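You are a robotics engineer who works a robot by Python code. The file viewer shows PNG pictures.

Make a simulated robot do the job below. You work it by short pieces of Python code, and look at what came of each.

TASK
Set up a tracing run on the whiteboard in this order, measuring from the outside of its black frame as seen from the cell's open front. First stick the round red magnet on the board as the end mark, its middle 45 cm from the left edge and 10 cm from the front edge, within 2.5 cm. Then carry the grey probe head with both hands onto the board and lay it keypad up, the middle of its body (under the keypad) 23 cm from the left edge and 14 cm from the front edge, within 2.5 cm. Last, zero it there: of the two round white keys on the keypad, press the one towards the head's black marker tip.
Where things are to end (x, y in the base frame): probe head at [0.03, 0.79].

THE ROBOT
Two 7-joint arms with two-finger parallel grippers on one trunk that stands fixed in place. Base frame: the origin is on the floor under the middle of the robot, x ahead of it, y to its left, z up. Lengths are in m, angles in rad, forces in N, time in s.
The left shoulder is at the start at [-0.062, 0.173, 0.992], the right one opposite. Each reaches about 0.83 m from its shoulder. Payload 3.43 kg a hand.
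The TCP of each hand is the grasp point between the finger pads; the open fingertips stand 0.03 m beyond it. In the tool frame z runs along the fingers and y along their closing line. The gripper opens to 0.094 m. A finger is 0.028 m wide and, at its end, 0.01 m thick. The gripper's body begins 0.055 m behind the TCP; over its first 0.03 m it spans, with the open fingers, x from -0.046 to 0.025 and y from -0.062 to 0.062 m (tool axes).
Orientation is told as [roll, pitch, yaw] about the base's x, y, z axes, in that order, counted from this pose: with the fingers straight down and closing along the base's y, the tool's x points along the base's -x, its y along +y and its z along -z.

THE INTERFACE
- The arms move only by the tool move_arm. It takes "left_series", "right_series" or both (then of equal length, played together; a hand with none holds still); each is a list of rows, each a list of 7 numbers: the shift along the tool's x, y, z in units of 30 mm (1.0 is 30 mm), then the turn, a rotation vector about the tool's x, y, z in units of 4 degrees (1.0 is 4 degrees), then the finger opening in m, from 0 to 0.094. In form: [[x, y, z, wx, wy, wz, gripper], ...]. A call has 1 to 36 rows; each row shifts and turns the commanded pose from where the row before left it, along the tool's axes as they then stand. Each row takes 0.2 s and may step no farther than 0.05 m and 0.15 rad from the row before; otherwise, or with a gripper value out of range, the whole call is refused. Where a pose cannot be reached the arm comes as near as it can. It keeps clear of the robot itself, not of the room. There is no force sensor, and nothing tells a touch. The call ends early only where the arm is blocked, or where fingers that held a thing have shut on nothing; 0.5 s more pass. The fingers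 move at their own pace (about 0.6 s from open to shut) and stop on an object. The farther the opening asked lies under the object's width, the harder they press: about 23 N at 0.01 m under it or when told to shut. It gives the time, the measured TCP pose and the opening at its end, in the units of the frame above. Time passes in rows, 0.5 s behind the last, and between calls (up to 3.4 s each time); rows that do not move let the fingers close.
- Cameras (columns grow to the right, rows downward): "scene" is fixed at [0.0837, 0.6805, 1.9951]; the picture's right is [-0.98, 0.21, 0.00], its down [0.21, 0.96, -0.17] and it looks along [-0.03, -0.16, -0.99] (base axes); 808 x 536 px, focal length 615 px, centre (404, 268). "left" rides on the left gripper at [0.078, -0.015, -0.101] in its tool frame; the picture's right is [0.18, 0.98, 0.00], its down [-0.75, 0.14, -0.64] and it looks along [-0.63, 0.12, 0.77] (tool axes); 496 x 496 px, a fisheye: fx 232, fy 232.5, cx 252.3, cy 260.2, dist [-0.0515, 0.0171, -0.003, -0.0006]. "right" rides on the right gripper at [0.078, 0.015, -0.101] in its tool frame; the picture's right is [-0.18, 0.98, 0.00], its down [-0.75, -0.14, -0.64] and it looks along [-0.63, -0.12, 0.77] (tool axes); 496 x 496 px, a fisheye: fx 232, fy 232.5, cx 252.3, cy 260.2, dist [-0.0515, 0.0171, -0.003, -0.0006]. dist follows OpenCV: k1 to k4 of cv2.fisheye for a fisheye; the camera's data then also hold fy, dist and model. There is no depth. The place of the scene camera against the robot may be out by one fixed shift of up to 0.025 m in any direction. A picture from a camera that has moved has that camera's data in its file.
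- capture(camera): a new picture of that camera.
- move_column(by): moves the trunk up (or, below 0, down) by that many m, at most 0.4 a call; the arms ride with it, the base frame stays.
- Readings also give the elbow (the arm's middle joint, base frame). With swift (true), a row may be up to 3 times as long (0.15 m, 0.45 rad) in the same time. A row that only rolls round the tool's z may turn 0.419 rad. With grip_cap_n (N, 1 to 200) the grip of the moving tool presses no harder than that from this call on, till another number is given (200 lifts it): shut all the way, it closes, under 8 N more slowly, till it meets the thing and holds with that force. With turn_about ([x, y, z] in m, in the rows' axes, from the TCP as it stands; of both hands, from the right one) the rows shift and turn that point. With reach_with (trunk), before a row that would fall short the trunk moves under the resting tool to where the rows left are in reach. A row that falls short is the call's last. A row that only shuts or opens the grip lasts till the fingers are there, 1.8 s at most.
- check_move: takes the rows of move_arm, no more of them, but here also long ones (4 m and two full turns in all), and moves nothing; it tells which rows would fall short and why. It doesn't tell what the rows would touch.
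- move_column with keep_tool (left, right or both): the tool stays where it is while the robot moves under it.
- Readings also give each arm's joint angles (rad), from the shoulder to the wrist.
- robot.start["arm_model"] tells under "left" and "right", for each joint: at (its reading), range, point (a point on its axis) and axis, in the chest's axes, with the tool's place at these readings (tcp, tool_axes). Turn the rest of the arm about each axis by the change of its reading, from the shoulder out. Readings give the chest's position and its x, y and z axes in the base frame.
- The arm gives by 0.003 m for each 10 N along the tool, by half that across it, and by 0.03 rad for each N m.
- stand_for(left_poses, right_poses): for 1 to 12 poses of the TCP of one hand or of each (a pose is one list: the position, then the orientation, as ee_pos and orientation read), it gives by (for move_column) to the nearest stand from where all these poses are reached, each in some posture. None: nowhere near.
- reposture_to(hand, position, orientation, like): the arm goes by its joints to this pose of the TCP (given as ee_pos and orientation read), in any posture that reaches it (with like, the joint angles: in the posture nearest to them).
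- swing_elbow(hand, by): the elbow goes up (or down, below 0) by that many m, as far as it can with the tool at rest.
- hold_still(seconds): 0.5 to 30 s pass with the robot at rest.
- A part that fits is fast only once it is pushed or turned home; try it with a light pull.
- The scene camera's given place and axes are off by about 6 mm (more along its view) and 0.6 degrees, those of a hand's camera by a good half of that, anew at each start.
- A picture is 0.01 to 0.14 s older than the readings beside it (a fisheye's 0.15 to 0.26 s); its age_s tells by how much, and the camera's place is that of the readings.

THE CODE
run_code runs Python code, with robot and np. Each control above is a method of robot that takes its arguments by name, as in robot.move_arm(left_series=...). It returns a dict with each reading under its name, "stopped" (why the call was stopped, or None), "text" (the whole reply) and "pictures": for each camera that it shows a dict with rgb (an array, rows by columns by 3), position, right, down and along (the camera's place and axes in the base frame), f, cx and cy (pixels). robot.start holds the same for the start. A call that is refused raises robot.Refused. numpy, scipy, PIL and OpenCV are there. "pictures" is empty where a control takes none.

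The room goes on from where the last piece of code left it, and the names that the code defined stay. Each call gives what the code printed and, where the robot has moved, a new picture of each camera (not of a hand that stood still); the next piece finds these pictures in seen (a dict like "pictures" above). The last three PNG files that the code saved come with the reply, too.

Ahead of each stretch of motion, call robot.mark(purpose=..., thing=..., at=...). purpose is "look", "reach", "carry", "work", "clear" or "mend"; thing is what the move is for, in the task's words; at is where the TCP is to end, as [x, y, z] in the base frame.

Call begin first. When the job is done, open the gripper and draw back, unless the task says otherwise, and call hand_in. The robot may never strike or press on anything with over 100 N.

Request:
begin()

```text
The code runs in /workdir/runs/start0.
t: 0.0
left_ee_pos: [0.2283, 0.283, 1.2356]
left_orientation: [0.0, 0.0, 0.001]
left_gripper_width: 0.0939
left_joint angles: [0.531, -0.215, 0.572, 1.248, -0.251, 1.918, -0.093]
left_elbow: [-0.0392, 0.2495, 1.3045]
right_ee_pos: [0.295, 0.0289, 1.1659]
right_orientation: [0.0, -0.001, -0.001]
right_gripper_width: 0.0941
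right_joint angles: [-0.894, 0.38, -0.068, 1.157, -0.328, 1.751, 0.766]
right_elbow: [0.0821, -0.1628, 1.2857]
trunk travel left (down, up): [-0.27, 0.066]
chest position: [-0.0913, -0.0012, 0.9964]
chest axes: [[0.9885, 0.0, -0.151], [0.0, 1.0, 0.0], [0.151, 0.0, 0.9885]]
at 0 s; pictures: scene, right, left
```

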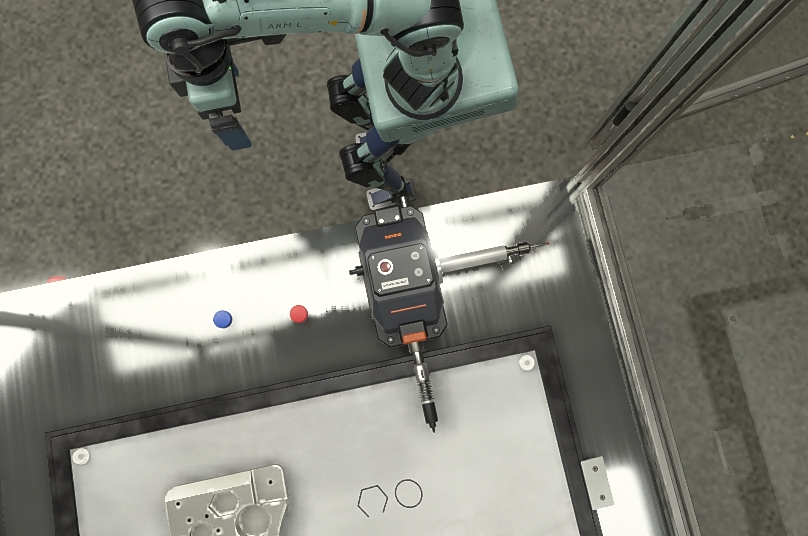

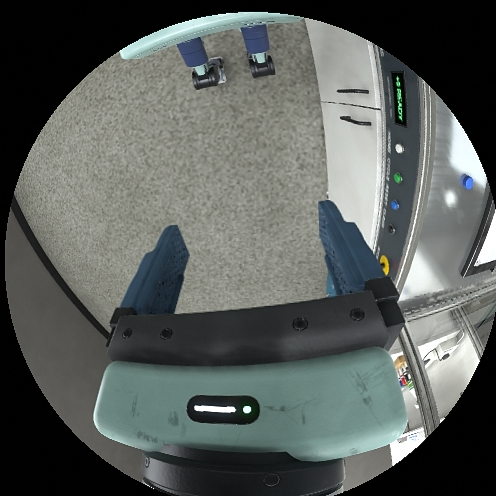

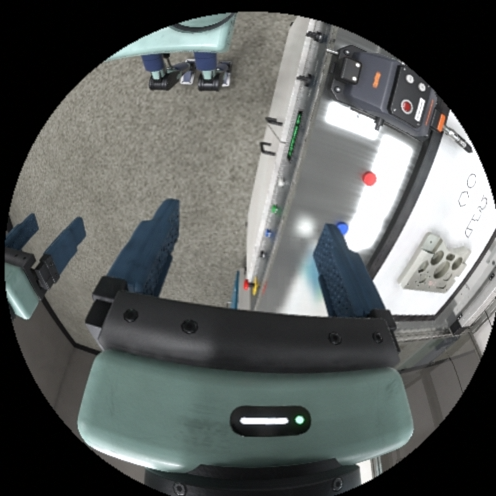

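```python
import cv2, json
from PIL import Image
s=robot.start
print(s.keys())
for k,v in s.items():
    if k not in('pictures','text'): print(k,v)
for c,p in s['pictures'].items():
    print(c,{k:v for k,v in p.items() if k!='rgb'})
def crop(p,box,sc,name):
    im=Image.fromarray(p['rgb']).crop(box)
    im=im.resize((im.width*sc,im.height*sc),Image.BICUBIC); im.save(name)
crop(s['pictures']['scene'],(320,170,580,450),4,'a.png')
crop(s['pictures']['left'],(280,10,496,260),4,'b.png')
crop(s['pictures']['scene'],(0,0,808,536),2,'c.png')
```

```text
dict_keys(['stopped', 'text', 't', 'left_ee_pos', 'left_orientation', 'left_gripper_width', 'left_joint angles', 'left_elbow', 'right_ee_pos', 'right_orientation', 'right_gripper_width', 'right_joint angles', 'right_elbow', 'trunk travel left (down, up)', 'chest position', 'chest axes', 'pictures', 'arm_model'])
stopped None
t 0.0
left_ee_pos [0.2283, 0.283, 1.2356]
left_orientation [0.0, 0.0, 0.001]
left_gripper_width 0.0939
left_joint angles [0.531, -0.215, 0.572, 1.248, -0.251, 1.918, -0.093]
left_elbow [-0.0392, 0.2495, 1.3045]
right_ee_pos [0.295, 0.0289, 1.1659]
right_orientation [0.0, -0.001, -0.001]
right_gripper_width 0.0941
right_joint angles [-0.894, 0.38, -0.068, 1.157, -0.328, 1.751, 0.766]
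right_elbow [0.0821, -0.1628, 1.2857]
trunk travel left (down, up) [-0.27, 0.066]
chest position [-0.0913, -0.0012, 0.9964]
chest axes [[0.9885, 0.0, -0.151], [0.0, 1.0, 0.0], [0.151, 0.0, 0.9885]]
arm_model {'left': {'at': [0.53075, -0.21398, 0.57177, 1.24808, -0.25203, 1.91881, -0.09285], 'range': [[-2.25147, 2.25147], [-1.46608, 2.05949], [-2.56563, 2.56563], [0.03491, 2.56563], [-2.86234, 2.86234], [-2.00713, 2.00713], [-3.00197, 3.00197]], 'point': [[0.03, 0.1192, -0.1485], [0.03, 0.1734, 0.0], [0.0123, 0.1961, 0.0924], [0.0058, 0.2494, 0.3144], [0.0718, 0.2654, 0.39], [0.2487, 0.2831, 0.4868], [0.2592, 0.2831, 0.4176]], 'axis': [[0.0, 0.3429, 0.9394], [-0.5062, 0.8101, -0.2957], [0.1831, -0.2341, -0.9548], [0.0304, 0.9721, -0.2325], [-0.8738, -0.0871, -0.4784], [-0.0916, 0.9957, -0.014], [-0.151, 0.0, 0.9886]], 'slides': [False, False, False, False, False, False, False], 'tcp': [0.2796, 0.2831, 0.2842], 'tool_axes': [[-0.9886, 0.0, -0.151], [0.0, 1.0, 0.0], [0.151, 0.0, -0.9886]]}, 'right': {'at': [-0.89413, 0.38066, -0.06842, 1.1575, -0.3276, 1.75109, 0.76637], 'range': [[-2.25147, 2.25147], [-1.46608, 2.05949], [-2.56563, 2.56563], [0.03491, 2.56563], [-2.86234, 2.86234], [-2.00713, 2.00713], [-3.00197, 3.00197]], 'point': [[0.03, -0.1192, -0.1485], [0.03, -0.1734, 0.0], [0.0525, -0.1779, 0.094], [0.1275, -0.1612, 0.3091], [0.1901, -0.1087, 0.3694], [0.3264, 0.0294, 0.4271], [0.337, 0.0294, 0.3579]], 'axis': [[0.0, 0.3429, -0.9394], [-0.7796, 0.5883, 0.2147], [0.2326, -0.0463, 0.9715], [-0.7381, 0.642, 0.2074], [0.6734, 0.6822, 0.2847], [-0.6856, 0.7204, -0.1048], [0.1514, 0.0002, -0.9885]], 'slides': [False, False, False, False, False, False, False], 'tcp': [0.3575, 0.0294, 0.2244], 'tool_axes': [[-0.9885, 0.0, -0.1514], [0.0, 1.0, 0.0002], [0.1514, 0.0002, -0.9885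]]}}
scene {'position': array([0.0837, 0.6805, 1.9951]), 'right': array([-0.9781,  0.2082,  0.    ]), 'down': array([ 0.2053,  0.9647, -0.1651]), 'along': array([-0.0344, -0.1614, -0.9863]), 'f': 615.2, 'cx': 404.0, 'cy': 268.0, 'age_s': 0.081}
right {'position': array([0.2184, 0.0442, 1.266 ]), 'right': array([1.849e-01, 9.827e-01, 4.000e-04]), 'down': array([ 0.7538, -0.1421,  0.6416]), 'along': array([ 0.6306, -0.1185, -0.767 ]), 'f': 232.0, 'cx': 252.3, 'cy': 260.2, 'fy': 232.5, 'dist': array([-0.0515,  0.0171, -0.003 , -0.0006]), 'model': 'fisheye', 'age_s': 0.2}
left {'position': array([0.1508, 0.2694, 1.3365]), 'right': array([-1.851e-01,  9.827e-01,  2.000e-04]), 'down': array([0.7524, 0.1415, 0.6433]), 'along': array([ 0.6322,  0.1193, -0.7656]), 'f': 232.0, 'cx': 252.3, 'cy': 260.2, 'fy': 232.5, 'dist': array([-0.0515,  0.0171, -0.003 , -0.0006]), 'model': 'fisheye', 'age_s': 0.185}
at 0 s; pictures: a.png, b.png, c.png
```

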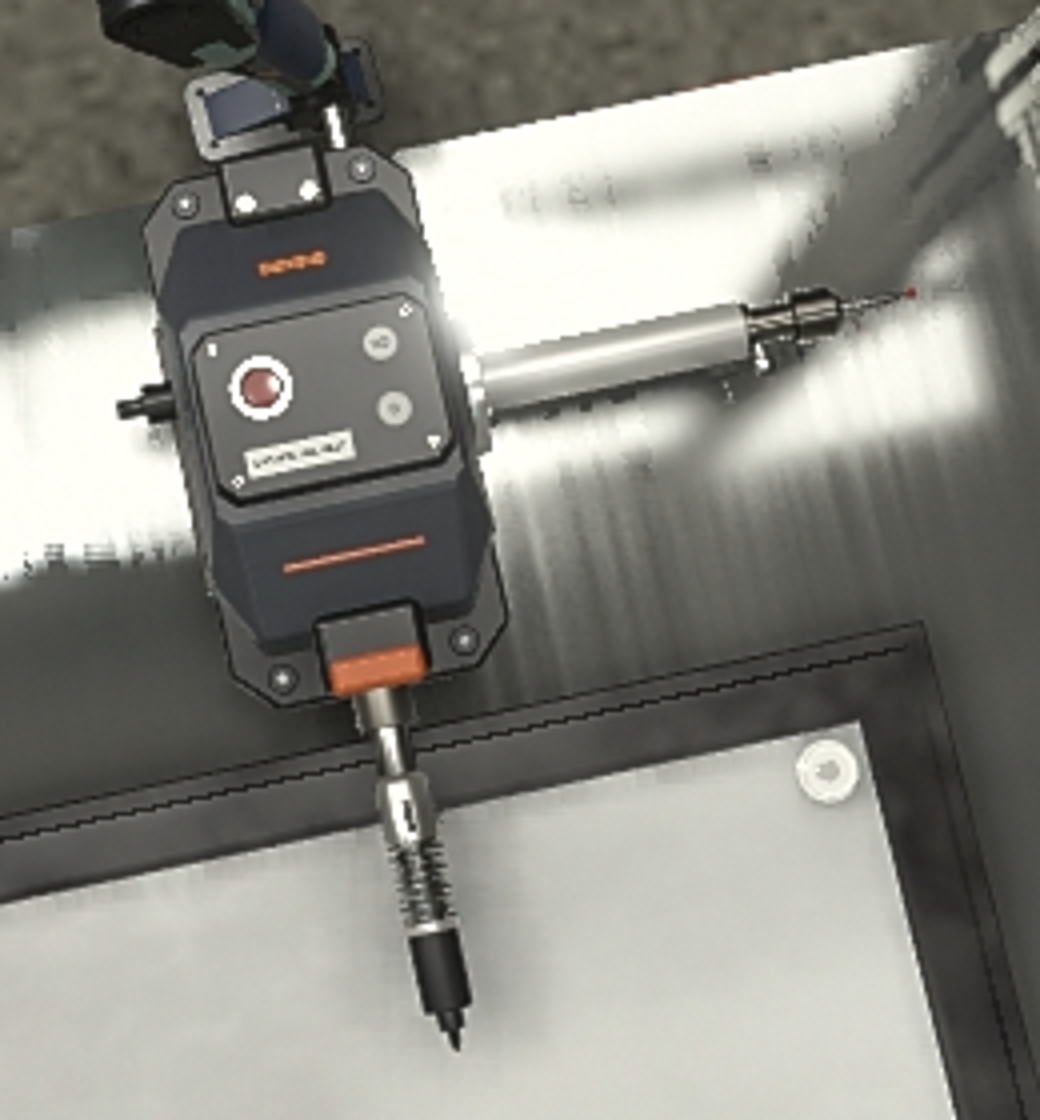

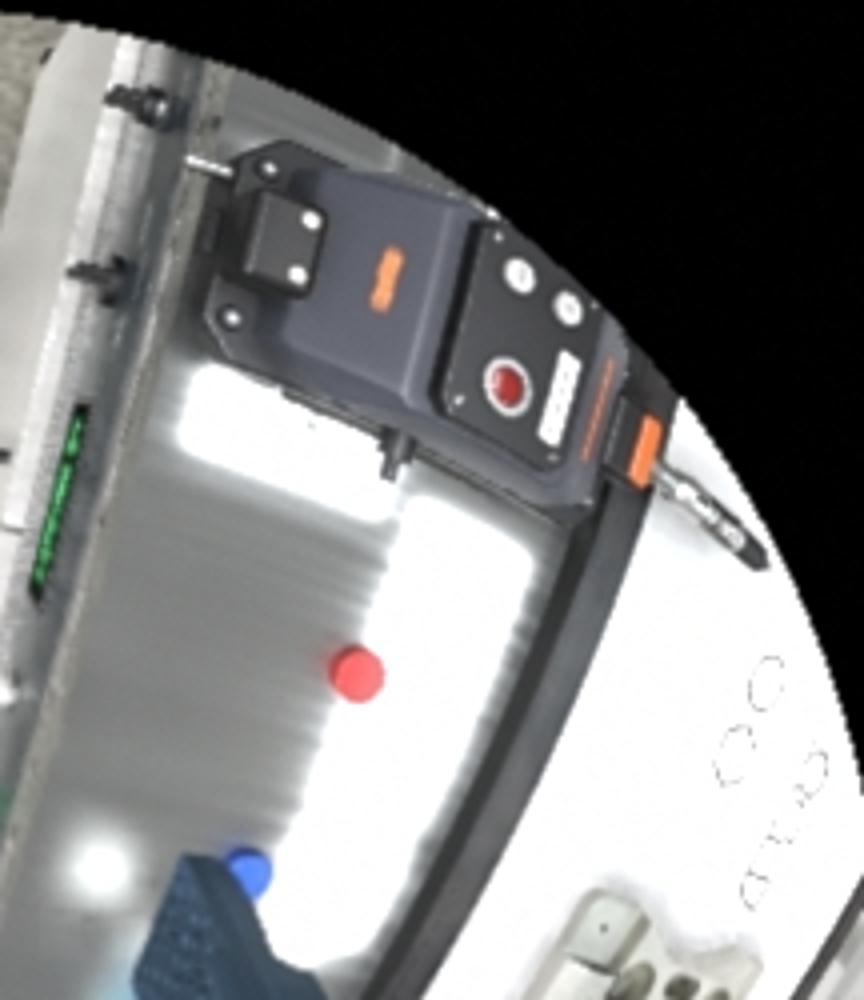

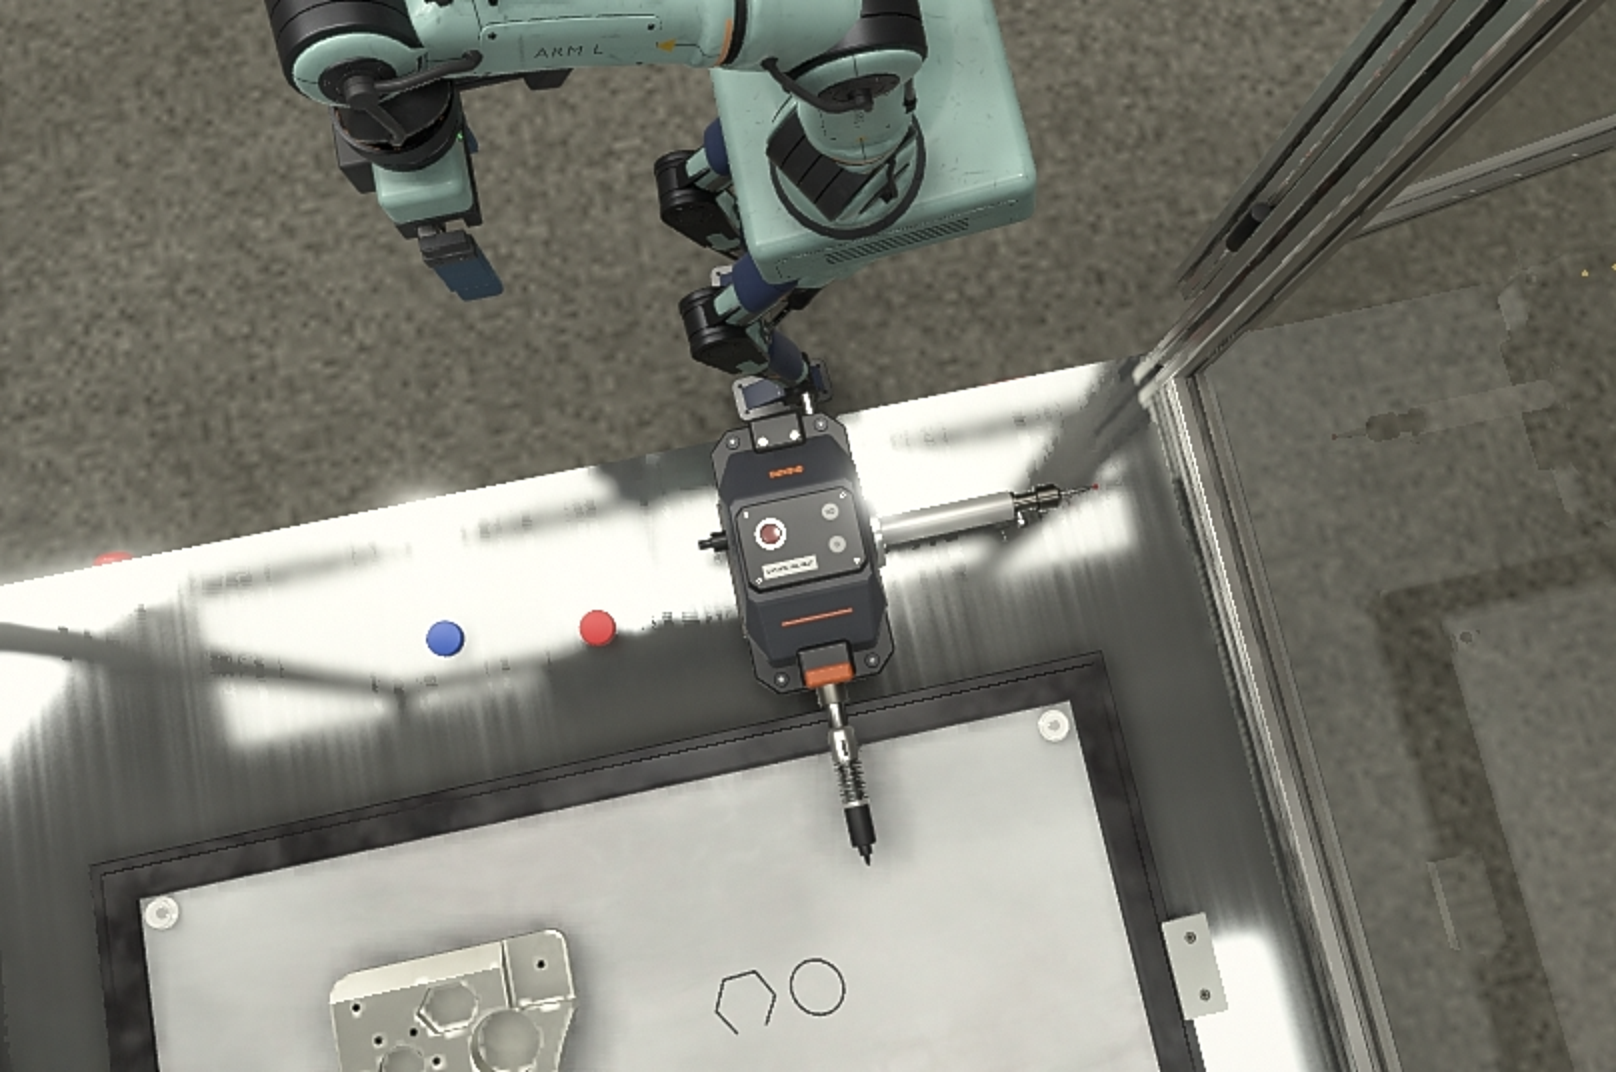

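```python
def ray(p,u,v):
    if p.get('model')=='fisheye':
        K=np.array([[p['f'],0,p['cx']],[0,p['fy'],p['cy']],[0,0,1]])
        x=(u-p['cx'])/p['f']; y=(v-p['cy'])/p['fy']; td=np.hypot(x,y); th=td
        k=p['dist']
        for i in range(20):
            th=td/(1+k[0]*th**2+k[1]*th**4+k[2]*th**6+k[3]*th**8)
        d=np.array([np.sin(th)*x/td,np.sin(th)*y/td,np.cos(th)])
    else:
        d=np.array([(u-p['cx'])/p['f'],(v-p['cy'])/p['f'],1.])
    w=d[0]*np.array(p['right'])+d[1]*np.array(p['down'])+d[2]*np.array(p['along'])
    return np.array(p['position']),w/np.linalg.norm(w)
def proj(p,X):
    X=np.atleast_2d(X)-np.array(p['position'])
    x=X@np.array(p['right']);y=X@np.array(p['down']);z=X@np.array(p['along'])
    if p.get('model')=='fisheye':
        r=np.hypot(x,y)+1e-12; th=np.arctan2(r,z);k=p['dist']
        td=th*(1+k[0]*th**2+k[1]*th**4+k[2]*th**6+k[3]*th**8)
        return np.c_[p['cx']+p['f']*td*x/r,p['cy']+p['fy']*td*y/r]
    return np.c_[p['cx']+p['f']*x/z,p['cy']+p['f']*y/z]
def tri(obs):
    A=np.zeros((3,3));b=np.zeros(3);rs=[]
    for p,u,v in obs:
        o,d=ray(p,u,v);M=np.eye(3)-np.outer(d,d);A+=M;b+=M@o;rs.append((o,M))
    X=np.linalg.solve(A,b)
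    return X,[round(float(np.linalg.norm(M@(X-o))),4) for o,M in rs]
def onz(p,u,v,z):
    o,d=ray(p,u,v);return o+d*(z-o[2])/d[2]
np.set_printoptions(precision=4,suppress=True,linewidth=150)
S0=s['pictures']['scene'];L0=s['pictures']['left'];R0=s['pictures']['right']
A=lambda x,y:(S0,320+(x+.5)/4-.5,170+(y+.5)/4-.5)
B=lambda x,y:(L0,280+(x+.5)/4-.5,10+(y+.5)/4-.5)
C=lambda x,y:(S0,(x+.5)/2-.5,(y+.5)/2-.5)
pts={'redmag':(C(597,627),B(358,674)),'bluemag':(C(445,638),B(247,872)),
'redbtn':(A(260,386),B(506,385)),'keyN':(A(379,342),B(519,273)),'keyF':(A(394,408),B(567,307)),
'screwA':(A(245,203),B(298,274)),'screwB':(A(309,189),B(311,219)),
'boltA':(A(184,204),B(232,317)),'boltB':(A(361,167),B(269,168)),
'orange':(A(377,668),B(645,450)),'tip':(A(458,1050),B(768,568)),'plug':(A(120,408),B(388,477)),'logo':(A(292,263),B(387,280)),
'circle':(C(817,986),B(766,682)),'hex':(C(745,1003),B(734,756)),'hole':(C(541,963),B(604,928))}
for k,v in pts.items(): print(k,*tri(v))
print(tri([C(445,638),(R0,467,182)]))
crop(R0,(300,20,496,420),3,'a.png')
crop(L0,(0,0,496,496),3,'b.png')
```

```text
redmag [0.2436 0.5422 0.8983] [0.0035, 0.0035]
bluemag [0.379  0.5242 0.8982] [0.0026, 0.0026]
redbtn [0.0745 0.506  0.9965] [0.0051, 0.0051]
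keyN [0.0223 0.4976 0.9983] [0.0059, 0.0059]
keyF [0.0223 0.526  0.9978] [0.0055, 0.0055]
screwA [0.0644 0.4193 0.9598] [0.0052, 0.0052]
screwB [0.0362 0.4188 0.9608] [0.0052, 0.0052]
boltA [0.0908 0.4067 0.929 ] [0.005, 0.005]
boltB [0.0103 0.4062 0.9325] [0.0055, 0.0055]
orange [0.0505 0.6273 0.9612] [0.0054, 0.0054]
tip [0.0502 0.7881 0.9409] [0.0054, 0.0054]
plug [0.136  0.4944 0.943 ] [0.0045, 0.0045]
logo [0.0508 0.4524 0.9724] [0.0047, 0.0047]
circle [0.1133 0.8797 0.9084] [0.0056, 0.0056]
hex [0.1762 0.8809 0.9079] [0.0048, 0.0048]
hole [0.3354 0.812  0.9254] [0.0039, 0.0039]
(array([0.3792, 0.5239, 0.9015]), [0.0014, 0.0014])
at 0 s; pictures: a.png, b.png
```

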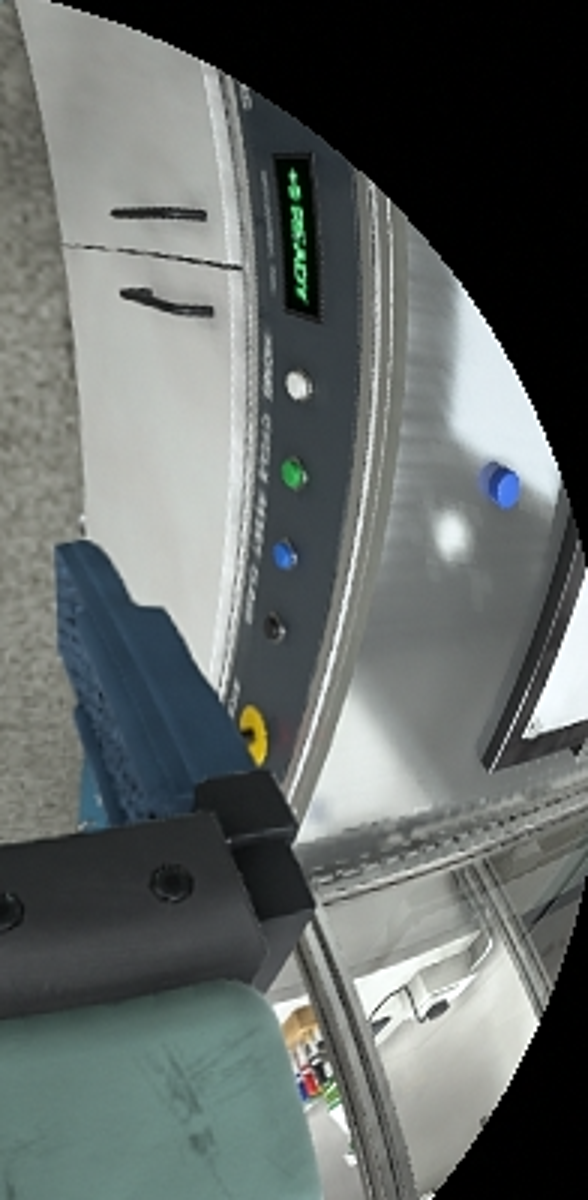

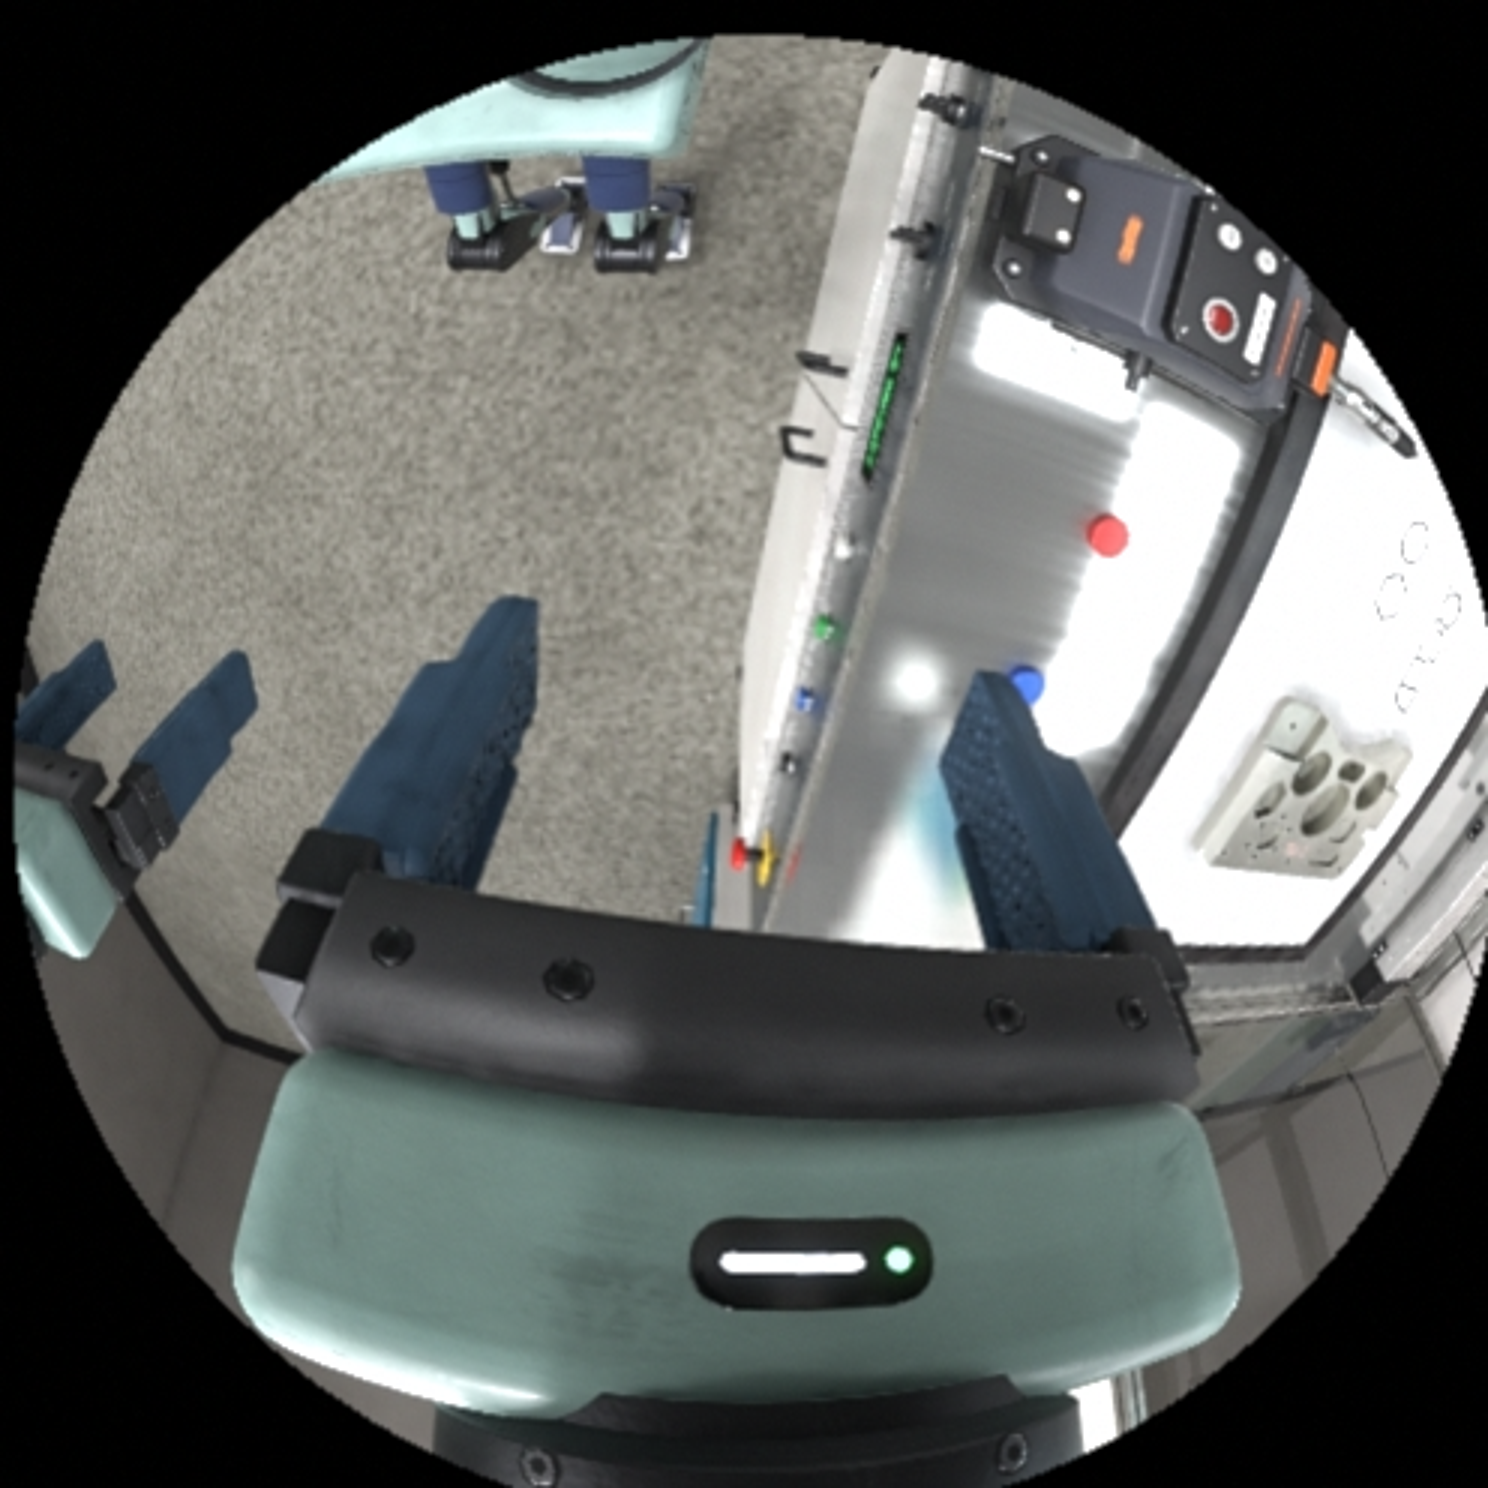

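```python
from scipy.spatial.transform import Rotation as Rot
for n,q in {'FL':C(1102,652),'FR':C(90,866),'L far':C(1185,1040),'R far':C(107,1060),'tableL':C(1140,357),'tableR':C(0,584)}.items():
    print(n,onz(*q,0.905))
for n,q in {'tube0':A(487,378),'tube1':A(747,330),'chuck1':A(838,308),'ruby':A(911,293),'mk0':A(383,695),'mk1':A(390,728),'mk2':A(400,775),'mk3':A(413,843),'mk4':A(433,930),'mk5':A(447,1010),'tip':A(458,1050),'pin':A(332,105)}.items():
    print(n,onz(*q,0.943))
RD=np.diag([-1.,1,-1])
def R_of(o): return Rot.from_euler('xyz',o).as_matrix()@RD
def o_of(R): return Rot.from_matrix(R@RD.T).as_euler('xyz')
def frame(z,y):
    z=np.array(z,float);z/=np.linalg.norm(z);y=np.array(y,float);y-=z*(y@z);y/=np.linalg.norm(y)
    return np.c_[np.cross(y,z),y,z]
import time
t=time.time()
r=robot.stand_for(right_poses=[[0.05,0.41,0.96]+list(o_of(frame([0,1,-1],[-1,0,0])))]);print(r,time.time()-t)
print([m for m in dir(robot) if not m.startswith('_')])
```

```text
FL [-0.1866  0.6575  0.905 ]
FR [0.7097 0.6544 0.905 ]
L far [-0.1746  0.9878  0.905 ]
R far [0.7137 0.815  0.905 ]
tableL [-0.2878  0.4018  0.905 ]
tableR [0.7604 0.3939 0.905 ]
tube0 [-0.0179  0.5152  0.943 ]
tube1 [-0.1332  0.518   0.943 ]
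chuck1 [-0.1743  0.5168  0.943 ]
ruby [-0.2071  0.5169  0.943 ]
mk0 [0.0551 0.6394 0.943 ]
mk1 [0.0552 0.6536 0.943 ]
mk2 [0.0552 0.6737 0.943 ]
mk3 [0.0558 0.7024 0.943 ]
mk4 [0.0553 0.7392 0.943 ]
mk5 [0.0566 0.7722 0.943 ]
tip [0.0556 0.7889 0.943 ]
pin [0.0225 0.3813 0.943 ]
{'stopped': None, 'text': 'by: 0.0', 'by': 0.0, 'pictures': {}} 0.13509321212768555
['Refused', 'start']
at 0 s; pictures: scene
```

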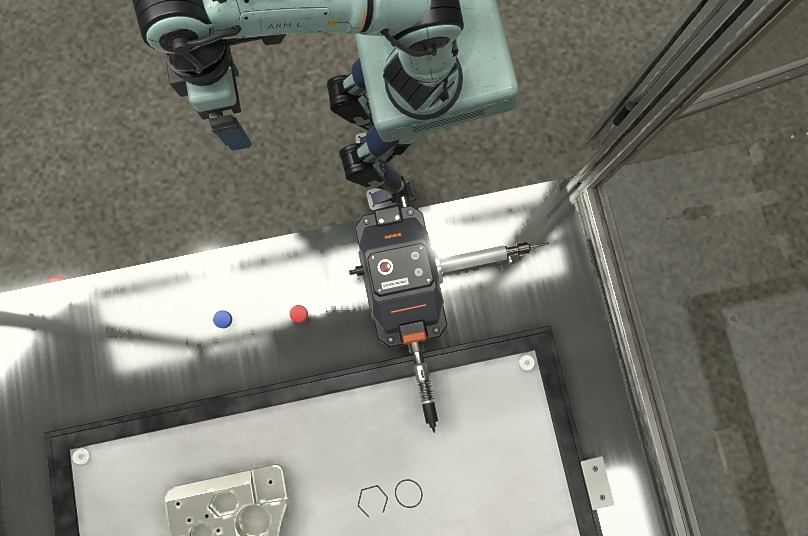

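```python
def sf(hand,p,R):
    try:
        r=robot.stand_for(**{hand+'_poses':[[float(a) for a in p]+[float(a) for a in o_of(R)]]})
        return r.get('by')
    except robot.Refused as e: return 'ref'
def tilt(deg,yaw=90,roll=0):
    # fingers lean from straight down by deg towards heading yaw; camera on the upper/outer side when roll=180
    Rz=Rot.from_euler('z',yaw,degrees=True).as_matrix()
    return Rz@Rot.from_euler('y',-deg,degrees=True).as_matrix()@RD@Rot.from_euler('z',roll,degrees=True).as_matrix()
t=time.time()
for roll in (0,180):
  for d in (0,30,45,60,75,90):
    print(roll,d,[ (y,sf('right',[0.04,y,0.95],tilt(d,90,roll))) for y in (0.41,0.5,0.55,0.6,0.64,0.68,0.72)])
print(time.time()-t)
```

```text
0 0 [(0.41, None), (0.5, None), (0.55, None), (0.6, None), (0.64, None), (0.68, None), (0.72, None)]
0 30 [(0.41, 0.0), (0.5, None), (0.55, None), (0.6, None), (0.64, None), (0.68, None), (0.72, None)]
0 45 [(0.41, 0.0), (0.5, 0.0), (0.55, None), (0.6, None), (0.64, None), (0.68, None), (0.72, None)]
0 60 [(0.41, 0.0), (0.5, 0.0), (0.55, 0.0), (0.6, None), (0.64, None), (0.68, None), (0.72, None)]
0 75 [(0.41, 0.0), (0.5, 0.0), (0.55, 0.0), (0.6, 0.0), (0.64, None), (0.68, None), (0.72, None)]
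code4:14: UserWarning: Gimbal lock detected. Setting third angle to zero since it is not possible to uniquely determine all angles.
  print(roll,d,[ (y,sf('right',[0.04,y,0.95],tilt(d,90,roll))) for y in (0.41,0.5,0.55,0.6,0.64,0.68,0.72)])
0 90 [(0.41, 0.0), (0.5, 0.0), (0.55, 0.0), (0.6, 0.0), (0.64, None), (0.68, None), (0.72, None)]
180 0 [(0.41, None), (0.5, None), (0.55, None), (0.6, None), (0.64, None), (0.68, None), (0.72, None)]
180 30 [(0.41, 0.0), (0.5, None), (0.55, None), (0.6, None), (0.64, None), (0.68, None), (0.72, None)]
180 45 [(0.41, 0.0), (0.5, 0.0), (0.55, None), (0.6, None), (0.64, None), (0.68, None), (0.72, None)]
180 60 [(0.41, 0.0), (0.5, 0.0), (0.55, 0.0), (0.6, None), (0.64, None), (0.68, None), (0.72, None)]
180 75 [(0.41, 0.0), (0.5, 0.0), (0.55, 0.0), (0.6, 0.0), (0.64, None), (0.68, None), (0.72, None)]
180 90 [(0.41, 0.0), (0.5, 0.0), (0.55, 0.0), (0.6, 0.0), (0.64, None), (0.68, None), (0.72, None)]
11.119582414627075
at 0 s; pictures: scene
```

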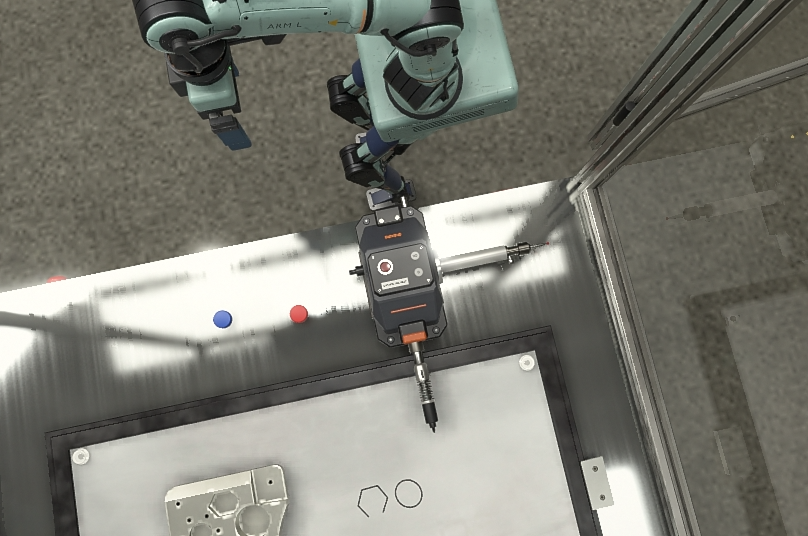

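```python
import warnings; warnings.filterwarnings('ignore')
AM=s['arm_model']
CH=(np.array(s['chest position']),np.array(s['chest axes']).T)
def fk(hand,q,ch=None,full=False):
    ch=ch or CH
    m=AM[hand];R=np.eye(3);t=np.zeros(3);P=[];AX=[]
    for i in range(7):
        a=np.array(m['axis'][i]);a/=np.linalg.norm(a);p=np.array(m['point'][i])
        P.append(ch[0]+ch[1]@(R@p+t));AX.append(ch[1]@R@a)
        Ri=Rot.from_rotvec(a*(q[i]-m['at'][i])).as_matrix()
        t=R@(p-Ri@p)+t;R=R@Ri
    p=ch[0]+ch[1]@(R@np.array(m['tcp'])+t);Rt=ch[1]@R@np.array(m['tool_axes']).T
    return (p,Rt,np.array(P),np.array(AX)) if full else (p,Rt)
for h in('left','right'): print(fk(h,s[h+'_joint angles'],full=True)[:3])
def ymax(x,z,R):
    lo,hi=0.5,0.68;by=None
    for i in range(7):
        m=(lo+hi)/2;b=sf('right',[x,m,z],R)
        if b is None: hi=m
        else: lo=m;by=b
    return round(lo,3),by
for x in(-0.06,0.0,0.04,0.1):
    for d,yw in((75,90),(80,85),(85,90),(85,80),(85,100)):
        print(x,d,yw,ymax(x,0.96,tilt(d,yw,180)))
```

```text
(array([0.228 , 0.2816, 1.2354]), array([[-1.    ,  0.0003,  0.0018],
       [ 0.0003,  1.    , -0.0003],
       [-0.0018, -0.0003, -1.    ]]), array([[-0.0841,  0.118 ,  0.8451],
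       [-0.0616,  0.1722,  0.9919],
       [-0.0653,  0.1948,  1.0859],
       [-0.0384,  0.248 ,  1.3064],
       [ 0.0382,  0.264 ,  1.3712],
       [ 0.2277,  0.2817,  1.4404],
       [ 0.2277,  0.2817,  1.3704]]))
(array([0.296 , 0.0281, 1.1646]), array([[-1.    , -0.0002,  0.0014],
       [-0.0002,  1.    ,  0.001 ],
       [-0.0014,  0.001 , -1.    ]]), array([[-0.0841, -0.1204,  0.8451],
       [-0.0616, -0.1746,  0.9919],
       [-0.0252, -0.1792,  1.0814],
       [ 0.0813, -0.1626,  1.2828],
       [ 0.1523, -0.1101,  1.333 ],
       [ 0.2957,  0.0279,  1.3697],
       [ 0.2958,  0.028 ,  1.2997]]))
-0.06 75 90 (0.5, None)
-0.06 80 85 (0.5, None)
-0.06 85 90 (0.611, -0.1)
-0.06 85 80 (0.518, -0.2)
-0.06 85 100 (0.617, 0.0)
0.0 75 90 (0.613, 0.0)
0.0 80 85 (0.617, 0.0)
0.0 85 90 (0.62, 0.0)
0.0 85 80 (0.608, -0.1)
0.0 85 100 (0.611, 0.0)
0.04 75 90 (0.608, 0.0)
0.04 80 85 (0.614, 0.0)
0.04 85 90 (0.614, 0.0)
0.04 85 80 (0.615, 0.0)
0.04 85 100 (0.604, 0.0)
0.1 75 90 (0.594, 0.0)
0.1 80 85 (0.603, 0.0)
0.1 85 90 (0.6, 0.0)
0.1 85 80 (0.605, 0.0)
0.1 85 100 (0.586, 0.0)
at 0 s; pictures: scene
```

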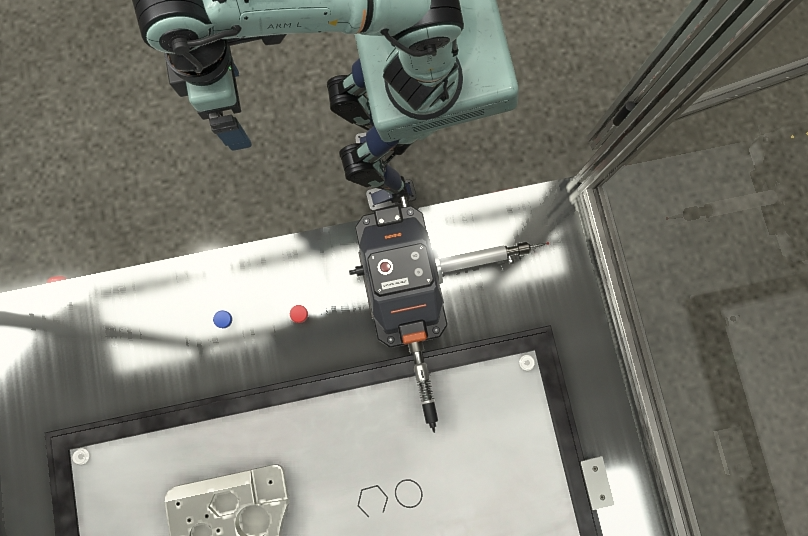

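```python
cur={h:(np.array(s[h+'_ee_pos']),R_of(s[h+'_orientation']),0.094) for h in('left','right')}
def rows_from(start,poses):
    p,R,_=start;rows=[]
    for p2,R2,g in poses:
        d=R.T@(np.array(p2)-p)/0.03;w=Rot.from_matrix(R.T@R2).as_rotvec()/np.radians(4)
        rows.append([float(a) for a in (*d,*w,g)]);p,R=np.array(p2,float),R2
    return rows
def lerp(a,b,n):
    w=Rot.from_matrix(a[1].T@b[1]).as_rotvec()
    return [(np.array(a[0])+(np.array(b[0])-a[0])*t,a[1]@Rot.from_rotvec(w*t).as_matrix(),a[2]+(b[2]-a[2])*t) for t in np.arange(1,n+1)/n]
for roll in (0,180):
  for d,yw in((75,90),(80,85),(80,95)):
    R=tilt(d,yw,roll)
    a=(np.array([0.12,0.36,1.05]),R,0.08);b=(np.array([0.05,0.39,0.95]),R,0.08);c=(np.array([0.03,0.58,0.97]),R,0.08);e=(np.array([0.02,0.66,0.97]),R,0.08)
    ps=lerp(cur['right'],a,16)+lerp(a,b,4)+lerp(b,c,5)+lerp(c,e,8)
    la=(np.array([0.05,0.62,0.96]),tilt(0,90),0.08);lb=(np.array([0.03,0.81,0.98]),tilt(20,90),0.08);lc=(np.array([0.02,0.89,0.98]),tilt(45,90),0.08)
    pl=lerp(cur['left'],la,12)+lerp(la,la,8)+lerp(la,lb,5)+lerp(lb,lc,8)
    r=robot.check_move(right_series=rows_from(cur['right'],ps))
    print(roll,d,yw,r['text'])
    r=robot.check_move(right_series=rows_from(cur['right'],ps),left_series=rows_from(cur['left'],pl))
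    print('   both',r['text'])
print(r)
```

```text
0 75 90 right hand would fall short: row 30, 31, 32, 33 (row 30: the arm would meet the other arm; short by 0.01 m and 0.0 rad; no clear posture reaches the last pose from here; with reach_with the robot looks for a place from which the rows are in reach)
   both right hand would fall short: row 20, 32, 33 (row 20: the arm would meet the other arm; short by 0.005 m and 0.0 rad; no clear posture reaches the last pose from here; with reach_with the robot looks for a place from which the rows are in reach)
0 80 85 right hand would fall short: row 20, 31, 32, 33 (row 20: the arm would meet the robot's body; short by 0.032 m and 0.0 rad; no clear posture reaches the last pose from here; with reach_with the robot looks for a place from which the rows are in reach)
   both right hand would fall short: row 19, 20, 32, 33 (row 19: the arm would meet the robot's body; short by 0.004 m and 0.0 rad; no clear posture reaches the last pose from here; with reach_with the robot looks for a place from which the rows are in reach)
0 80 95 right hand would fall short: row 30, 31, 32, 33 (row 30: the arm would meet the other arm; short by 0.008 m and 0.0 rad; no clear posture reaches the last pose from here; with reach_with the robot looks for a place from which the rows are in reach)
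   both right hand would fall short: row 30, 31, 32, 33 (row 30: the arm would meet the other arm; short by 0.008 m and 0.0 rad; no clear posture reaches the last pose from here; with reach_with the robot looks for a place from which the rows are in reach)
180 75 90 right hand would fall short: row 28, 29, 30, 31, 32, 33 (row 28: the arm would meet the other arm; short by 0.009 m and 0.0 rad; no clear posture reaches the last pose from here; with reach_with the robot looks for a place from which the rows are in reach)
   both right hand would fall short: row 20, 32, 33 (row 20: the arm would meet the other arm; short by 0.005 m and 0.0 rad; no clear posture reaches the last pose from here; with reach_with the robot looks for a place from which the rows are in reach)
180 80 85 right hand would fall short: row 19, 20, 21, 22, 23, 24, 25, 26, 27, 28, 29, 30, 31, 32, 33 (row 19: the arm would meet the robot's body; short by 0.004 m and 0.0 rad; no clear posture reaches the last pose from here; with reach_with the robot looks for a place from which the rows are in reach)
   both right hand would fall short: row 19, 20, 21, 22, 23, 24, 25, 26, 27, 28, 29, 30, 31, 32, 33 (row 19: the arm would meet the robot's body; short by 0.004 m and 0.0 rad; no clear posture reaches the last pose from here; with reach_with the robot looks for a place from which the rows are in reach)
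180 80 95 right hand would fall short: row 30, 31, 32, 33 (row 30: the arm would meet the other arm; short by 0.009 m and 0.0 rad; no clear posture reaches the last pose from here; with reach_with the robot looks for a place from which the rows are in reach)
   both right hand would fall short: row 30, 31, 32, 33 (row 30: the arm would meet the other arm; short by 0.009 m and 0.0 rad; no clear posture reaches the last pose from here; with reach_with the robot looks for a place from which the rows are in reach)
{'stopped': None, 'text': 'right hand would fall short: row 30, 31, 32, 33 (row 30: the arm would meet the other arm; short by 0.009 m and 0.0 rad; no clear posture reaches the last pose from here; with reach_with the robot looks for a place from which the rows are in reach)', 'right hand would fall short': 'row 30, 31, 32, 33 (row 30: the arm would meet the other arm; short by 0.009 m and 0.0 rad; no clear posture reaches the last pose from here; with reach_with the robot looks for a place from which the rows are in reach)', 'pictures': {}}
at 0 s; pictures: scene
```

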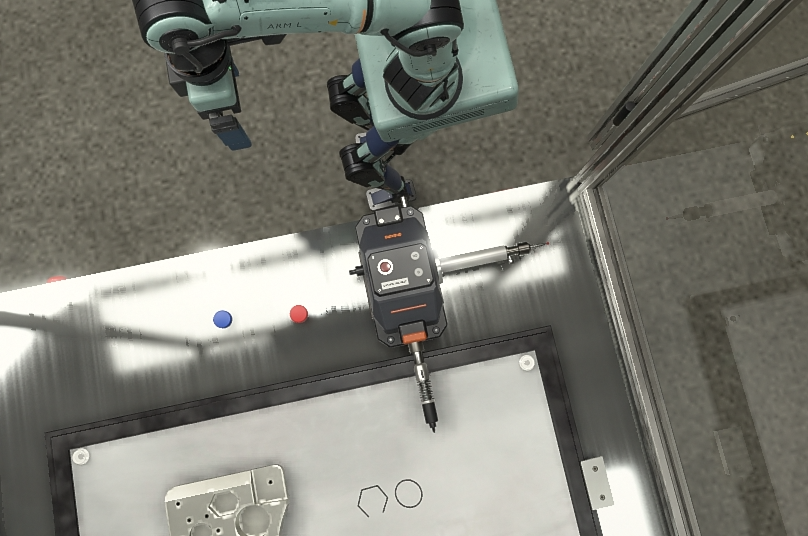

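```python
import re
def RX(d): return Rot.from_euler('x',d,degrees=True).as_matrix()
def RY(d): return Rot.from_euler('y',d,degrees=True).as_matrix()
def RZ(d): return Rot.from_euler('z',d,degrees=True).as_matrix()
def test(d,yw,roll,xe,ze,opt='D'):
    R=tilt(d,90,roll);R2=tilt(d,yw,roll)
    a=(np.array([0.10,0.40,1.05]),R,0.08);b=(np.array([0.06,0.40,0.96]),R,0.08);c=(np.array([xe,0.60,ze]),R2,0.08);e=(np.array([xe,0.66,ze]),R2,0.08)
    ps=lerp(cur['right'],a,16)+lerp(a,b,3)+lerp(b,c,5)+lerp(c,e,12)
    if opt=='D':
        RL=RX(15)@RD;off=np.array([-0.095,0.135,0.0])
    else:
        RL=tilt(35,90,180);off=np.array([0,0.225,0.01])
    L=lambda q:(q[0]+off,RL,0.08)
    pl=lerp(cur['left'],L(b),10)+lerp(L(b),L(b),9)+lerp(L(b),L(c),5)+lerp(L(c),L(e),12)
    r=robot.check_move(right_series=rows_from(cur['right'],ps),left_series=rows_from(cur['left'],pl))
    return re.sub(r'; no clear.*?\)',')',r['text']).replace('\n',' | ')
print('row 24 = .60, 28=.62, 32=.64')
for opt in 'DA':
  for d,yw,xe,ze in((70,90,0.03,0.97),(75,90,0.03,0.97),(80,90,0.03,0.97),(85,90,0.03,0.97),(75,85,0.03,0.97),(80,85,0.03,0.97),(80,80,0.03,0.97),(80,90,0.01,0.97),(80,90,0.05,0.97),(80,85,0.05,0.97)):
    print(opt,d,yw,xe,ze,test(d,yw,180,xe,ze,opt))
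```

```text
row 24 = .60, 28=.62, 32=.64
D 70 90 0.03 0.97 right hand would fall short: row 30, 33, 34, 35, 36 (row 30: the arm would meet the other arm; short by 0.005 m and 0.0 rad)
D 75 90 0.03 0.97 right hand would fall short: row 33, 34, 35, 36 (row 33: the arm is stretched; short by 0.003 m and 0.0 rad)
D 80 90 0.03 0.97 right hand would fall short: row 30, 31, 32, 33, 34, 35, 36 (row 30: the arm would meet the other arm; short by 0.005 m and 0.0 rad)
D 85 90 0.03 0.97 right hand would fall short: row 30, 31, 32, 33, 34, 35, 36 (row 30: the arm would meet the other arm; short by 0.005 m and 0.0 rad)
D 75 85 0.03 0.97 right hand would fall short: row 30, 31, 36 (row 30: the arm would meet the other arm; short by 0.005 m and 0.0 rad)
D 80 85 0.03 0.97 right hand would fall short: row 22, 23, 24 (row 22: the arm would meet the robot's body; short by 0.04 m and 0.017 rad)
D 80 80 0.03 0.97 right hand would fall short: row 21, 22, 23, 24, 25, 26, 27, 28, 29, 30, 31, 32, 33, 34, 35, 36 (row 21: the arm would meet the robot's body; short by 0.03 m and 0.035 rad)
D 80 90 0.01 0.97 right hand would fall short: row 28, 29, 30, 31, 32, 33, 34, 35, 36 (row 28: the arm would meet the other arm; short by 0.005 m and 0.0 rad)
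D 80 90 0.05 0.97 right hand would fall short: row 30, 31, 32, 33, 34, 35, 36 (row 30: the arm would meet the other arm; short by 0.003 m and 0.0 rad)
D 80 85 0.05 0.97 right hand would fall short: row 23, 24 (row 23: the arm would meet the robot's body; short by 0.04 m and 0.017 rad)
A 70 90 0.03 0.97 right hand would fall short: row 29, 30, 31, 32, 33, 34, 35, 36 (row 29: the arm would meet the other arm; short by 0.006 m and 0.0 rad)
A 75 90 0.03 0.97 left hand would fall short: row 36 (row 36: the arm would meet the other arm; short by 0.005 m and 0.0 rad; another posture of the arm reaches the last pose; with reach_with the robot looks for a place from which the rows are in reach) | right hand would fall short: row 30, 31, 32, 33, 34, 35, 36 (row 30: the arm would meet the other arm; short by 0.005 m and 0.0 rad)
A 80 90 0.03 0.97 left hand would fall short: row 34 (row 34: the arm would meet the other arm; short by 0.004 m and 0.0 rad; another posture of the arm reaches the last pose; with reach_with the robot looks for a place from which the rows are in reach) | right hand would fall short: row 30, 31, 32, 33, 34, 35, 36 (row 30: the arm would meet the other arm; short by 0.005 m and 0.0 rad)
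A 85 90 0.03 0.97 right hand would fall short: row 29, 34, 35, 36 (row 29: the arm would meet the other arm; short by 0.003 m and 0.0 rad)
A 75 85 0.03 0.97 right hand would fall short: row 30, 31, 32, 33, 34, 35, 36 (row 30: the arm would meet the other arm; short by 0.005 m and 0.0 rad)
A 80 85 0.03 0.97 right hand would fall short: row 22, 23, 24, 25, 26, 27, 28, 29, 30, 31, 32, 33, 34, 35, 36 (row 22: the arm would meet the robot's body; short by 0.04 m and 0.017 rad)
A 80 80 0.03 0.97 right hand would fall short: row 21, 22, 23, 24, 25, 26, 27, 28, 29, 30, 31, 32, 33, 34, 35, 36 (row 21: the arm would meet the robot's body; short by 0.03 m and 0.035 rad)
A 80 90 0.01 0.97 right hand would fall short: row 29, 30, 31, 35, 36 (row 29: the arm would meet the other arm; short by 0.005 m and 0.0 rad)
A 80 90 0.05 0.97 right hand would fall short: row 30, 33, 34, 35, 36 (row 30: the arm would meet the other arm; short by 0.004 m and 0.0 rad)
A 80 85 0.05 0.97 right hand would fall short: row 23, 24, 25, 26, 27, 28, 29, 30, 31, 32, 33, 34, 35, 36 (row 23: the arm would meet the robot's body; short by 0.04 m and 0.017 rad)
at 0 s; pictures: scene
```

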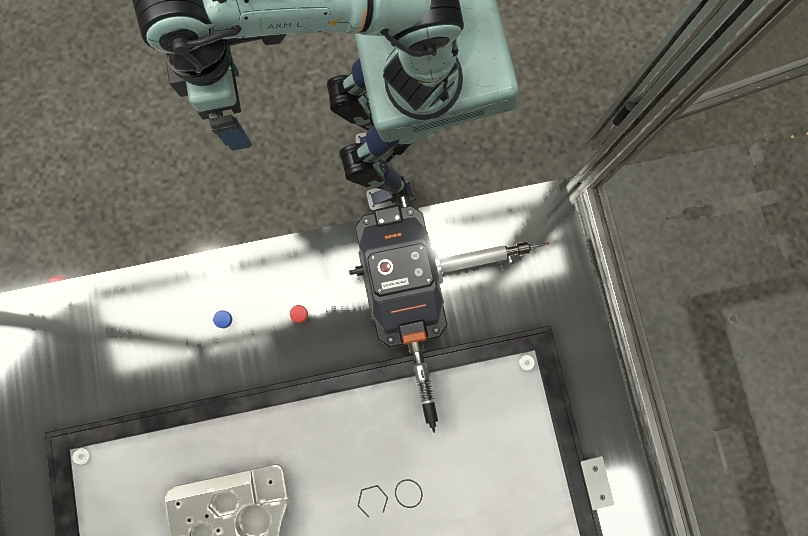

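```python
def short(r): return re.sub(r'; (no clear|with reach_with).*?\)',')',r['text']).replace('\n',' | ')
for hand,sh,dirv in(('right',[-0.062,-0.174,0.992],[0,-1,0]),('right',[-0.062,-0.174,0.992],[1,0,0]),('right',[-0.062,-0.174,0.992],[.707,.707,0]),('left',[-0.062,0.172,0.992],[0,1,0])):
    dv=np.array(dirv,float);R=tilt(88,np.degrees(np.arctan2(dv[1],dv[0])),0)
    a=(np.array(sh)+0.79*dv,R,.09);b=(np.array(sh)+0.89*dv,R,.09)
    ps=lerp(cur[hand],a,16)+lerp(a,b,20)
    print(hand,dirv,short(robot.check_move(**{hand+'_series':rows_from(cur[hand],ps)})))
print('row 24=.83')
```

```text
right [0, -1, 0] right hand would fall short: row 16, 17, 18, 19, 20, 21, 22, 23, 24, 25, 26, 27, 28, 29, 30, 31, 32, 33, 34, 35, 36 (row 16: joint 2, 5 at its end (1 is at the shoulder); short by 0.055 m and 0.122 rad)
right [1, 0, 0] right hand would fall short: row 25, 26, 27, 28, 29, 30, 31, 32, 33, 34, 35, 36 (row 25: the arm is stretched; short by 0.007 m and 0.0 rad)
right [0.707, 0.707, 0] right hand would fall short: row 25, 26, 27, 28, 29, 30, 31, 32, 33, 34, 35, 36 (row 25: the arm is stretched; short by 0.006 m and 0.0 rad)
left [0, 1, 0] left hand would fall short: row 25, 26, 27, 28, 29, 30, 31, 32, 33, 34, 35, 36 (row 25: the arm is stretched; short by 0.005 m and 0.0 rad)
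row 24=.83
at 0 s; pictures: scene
```

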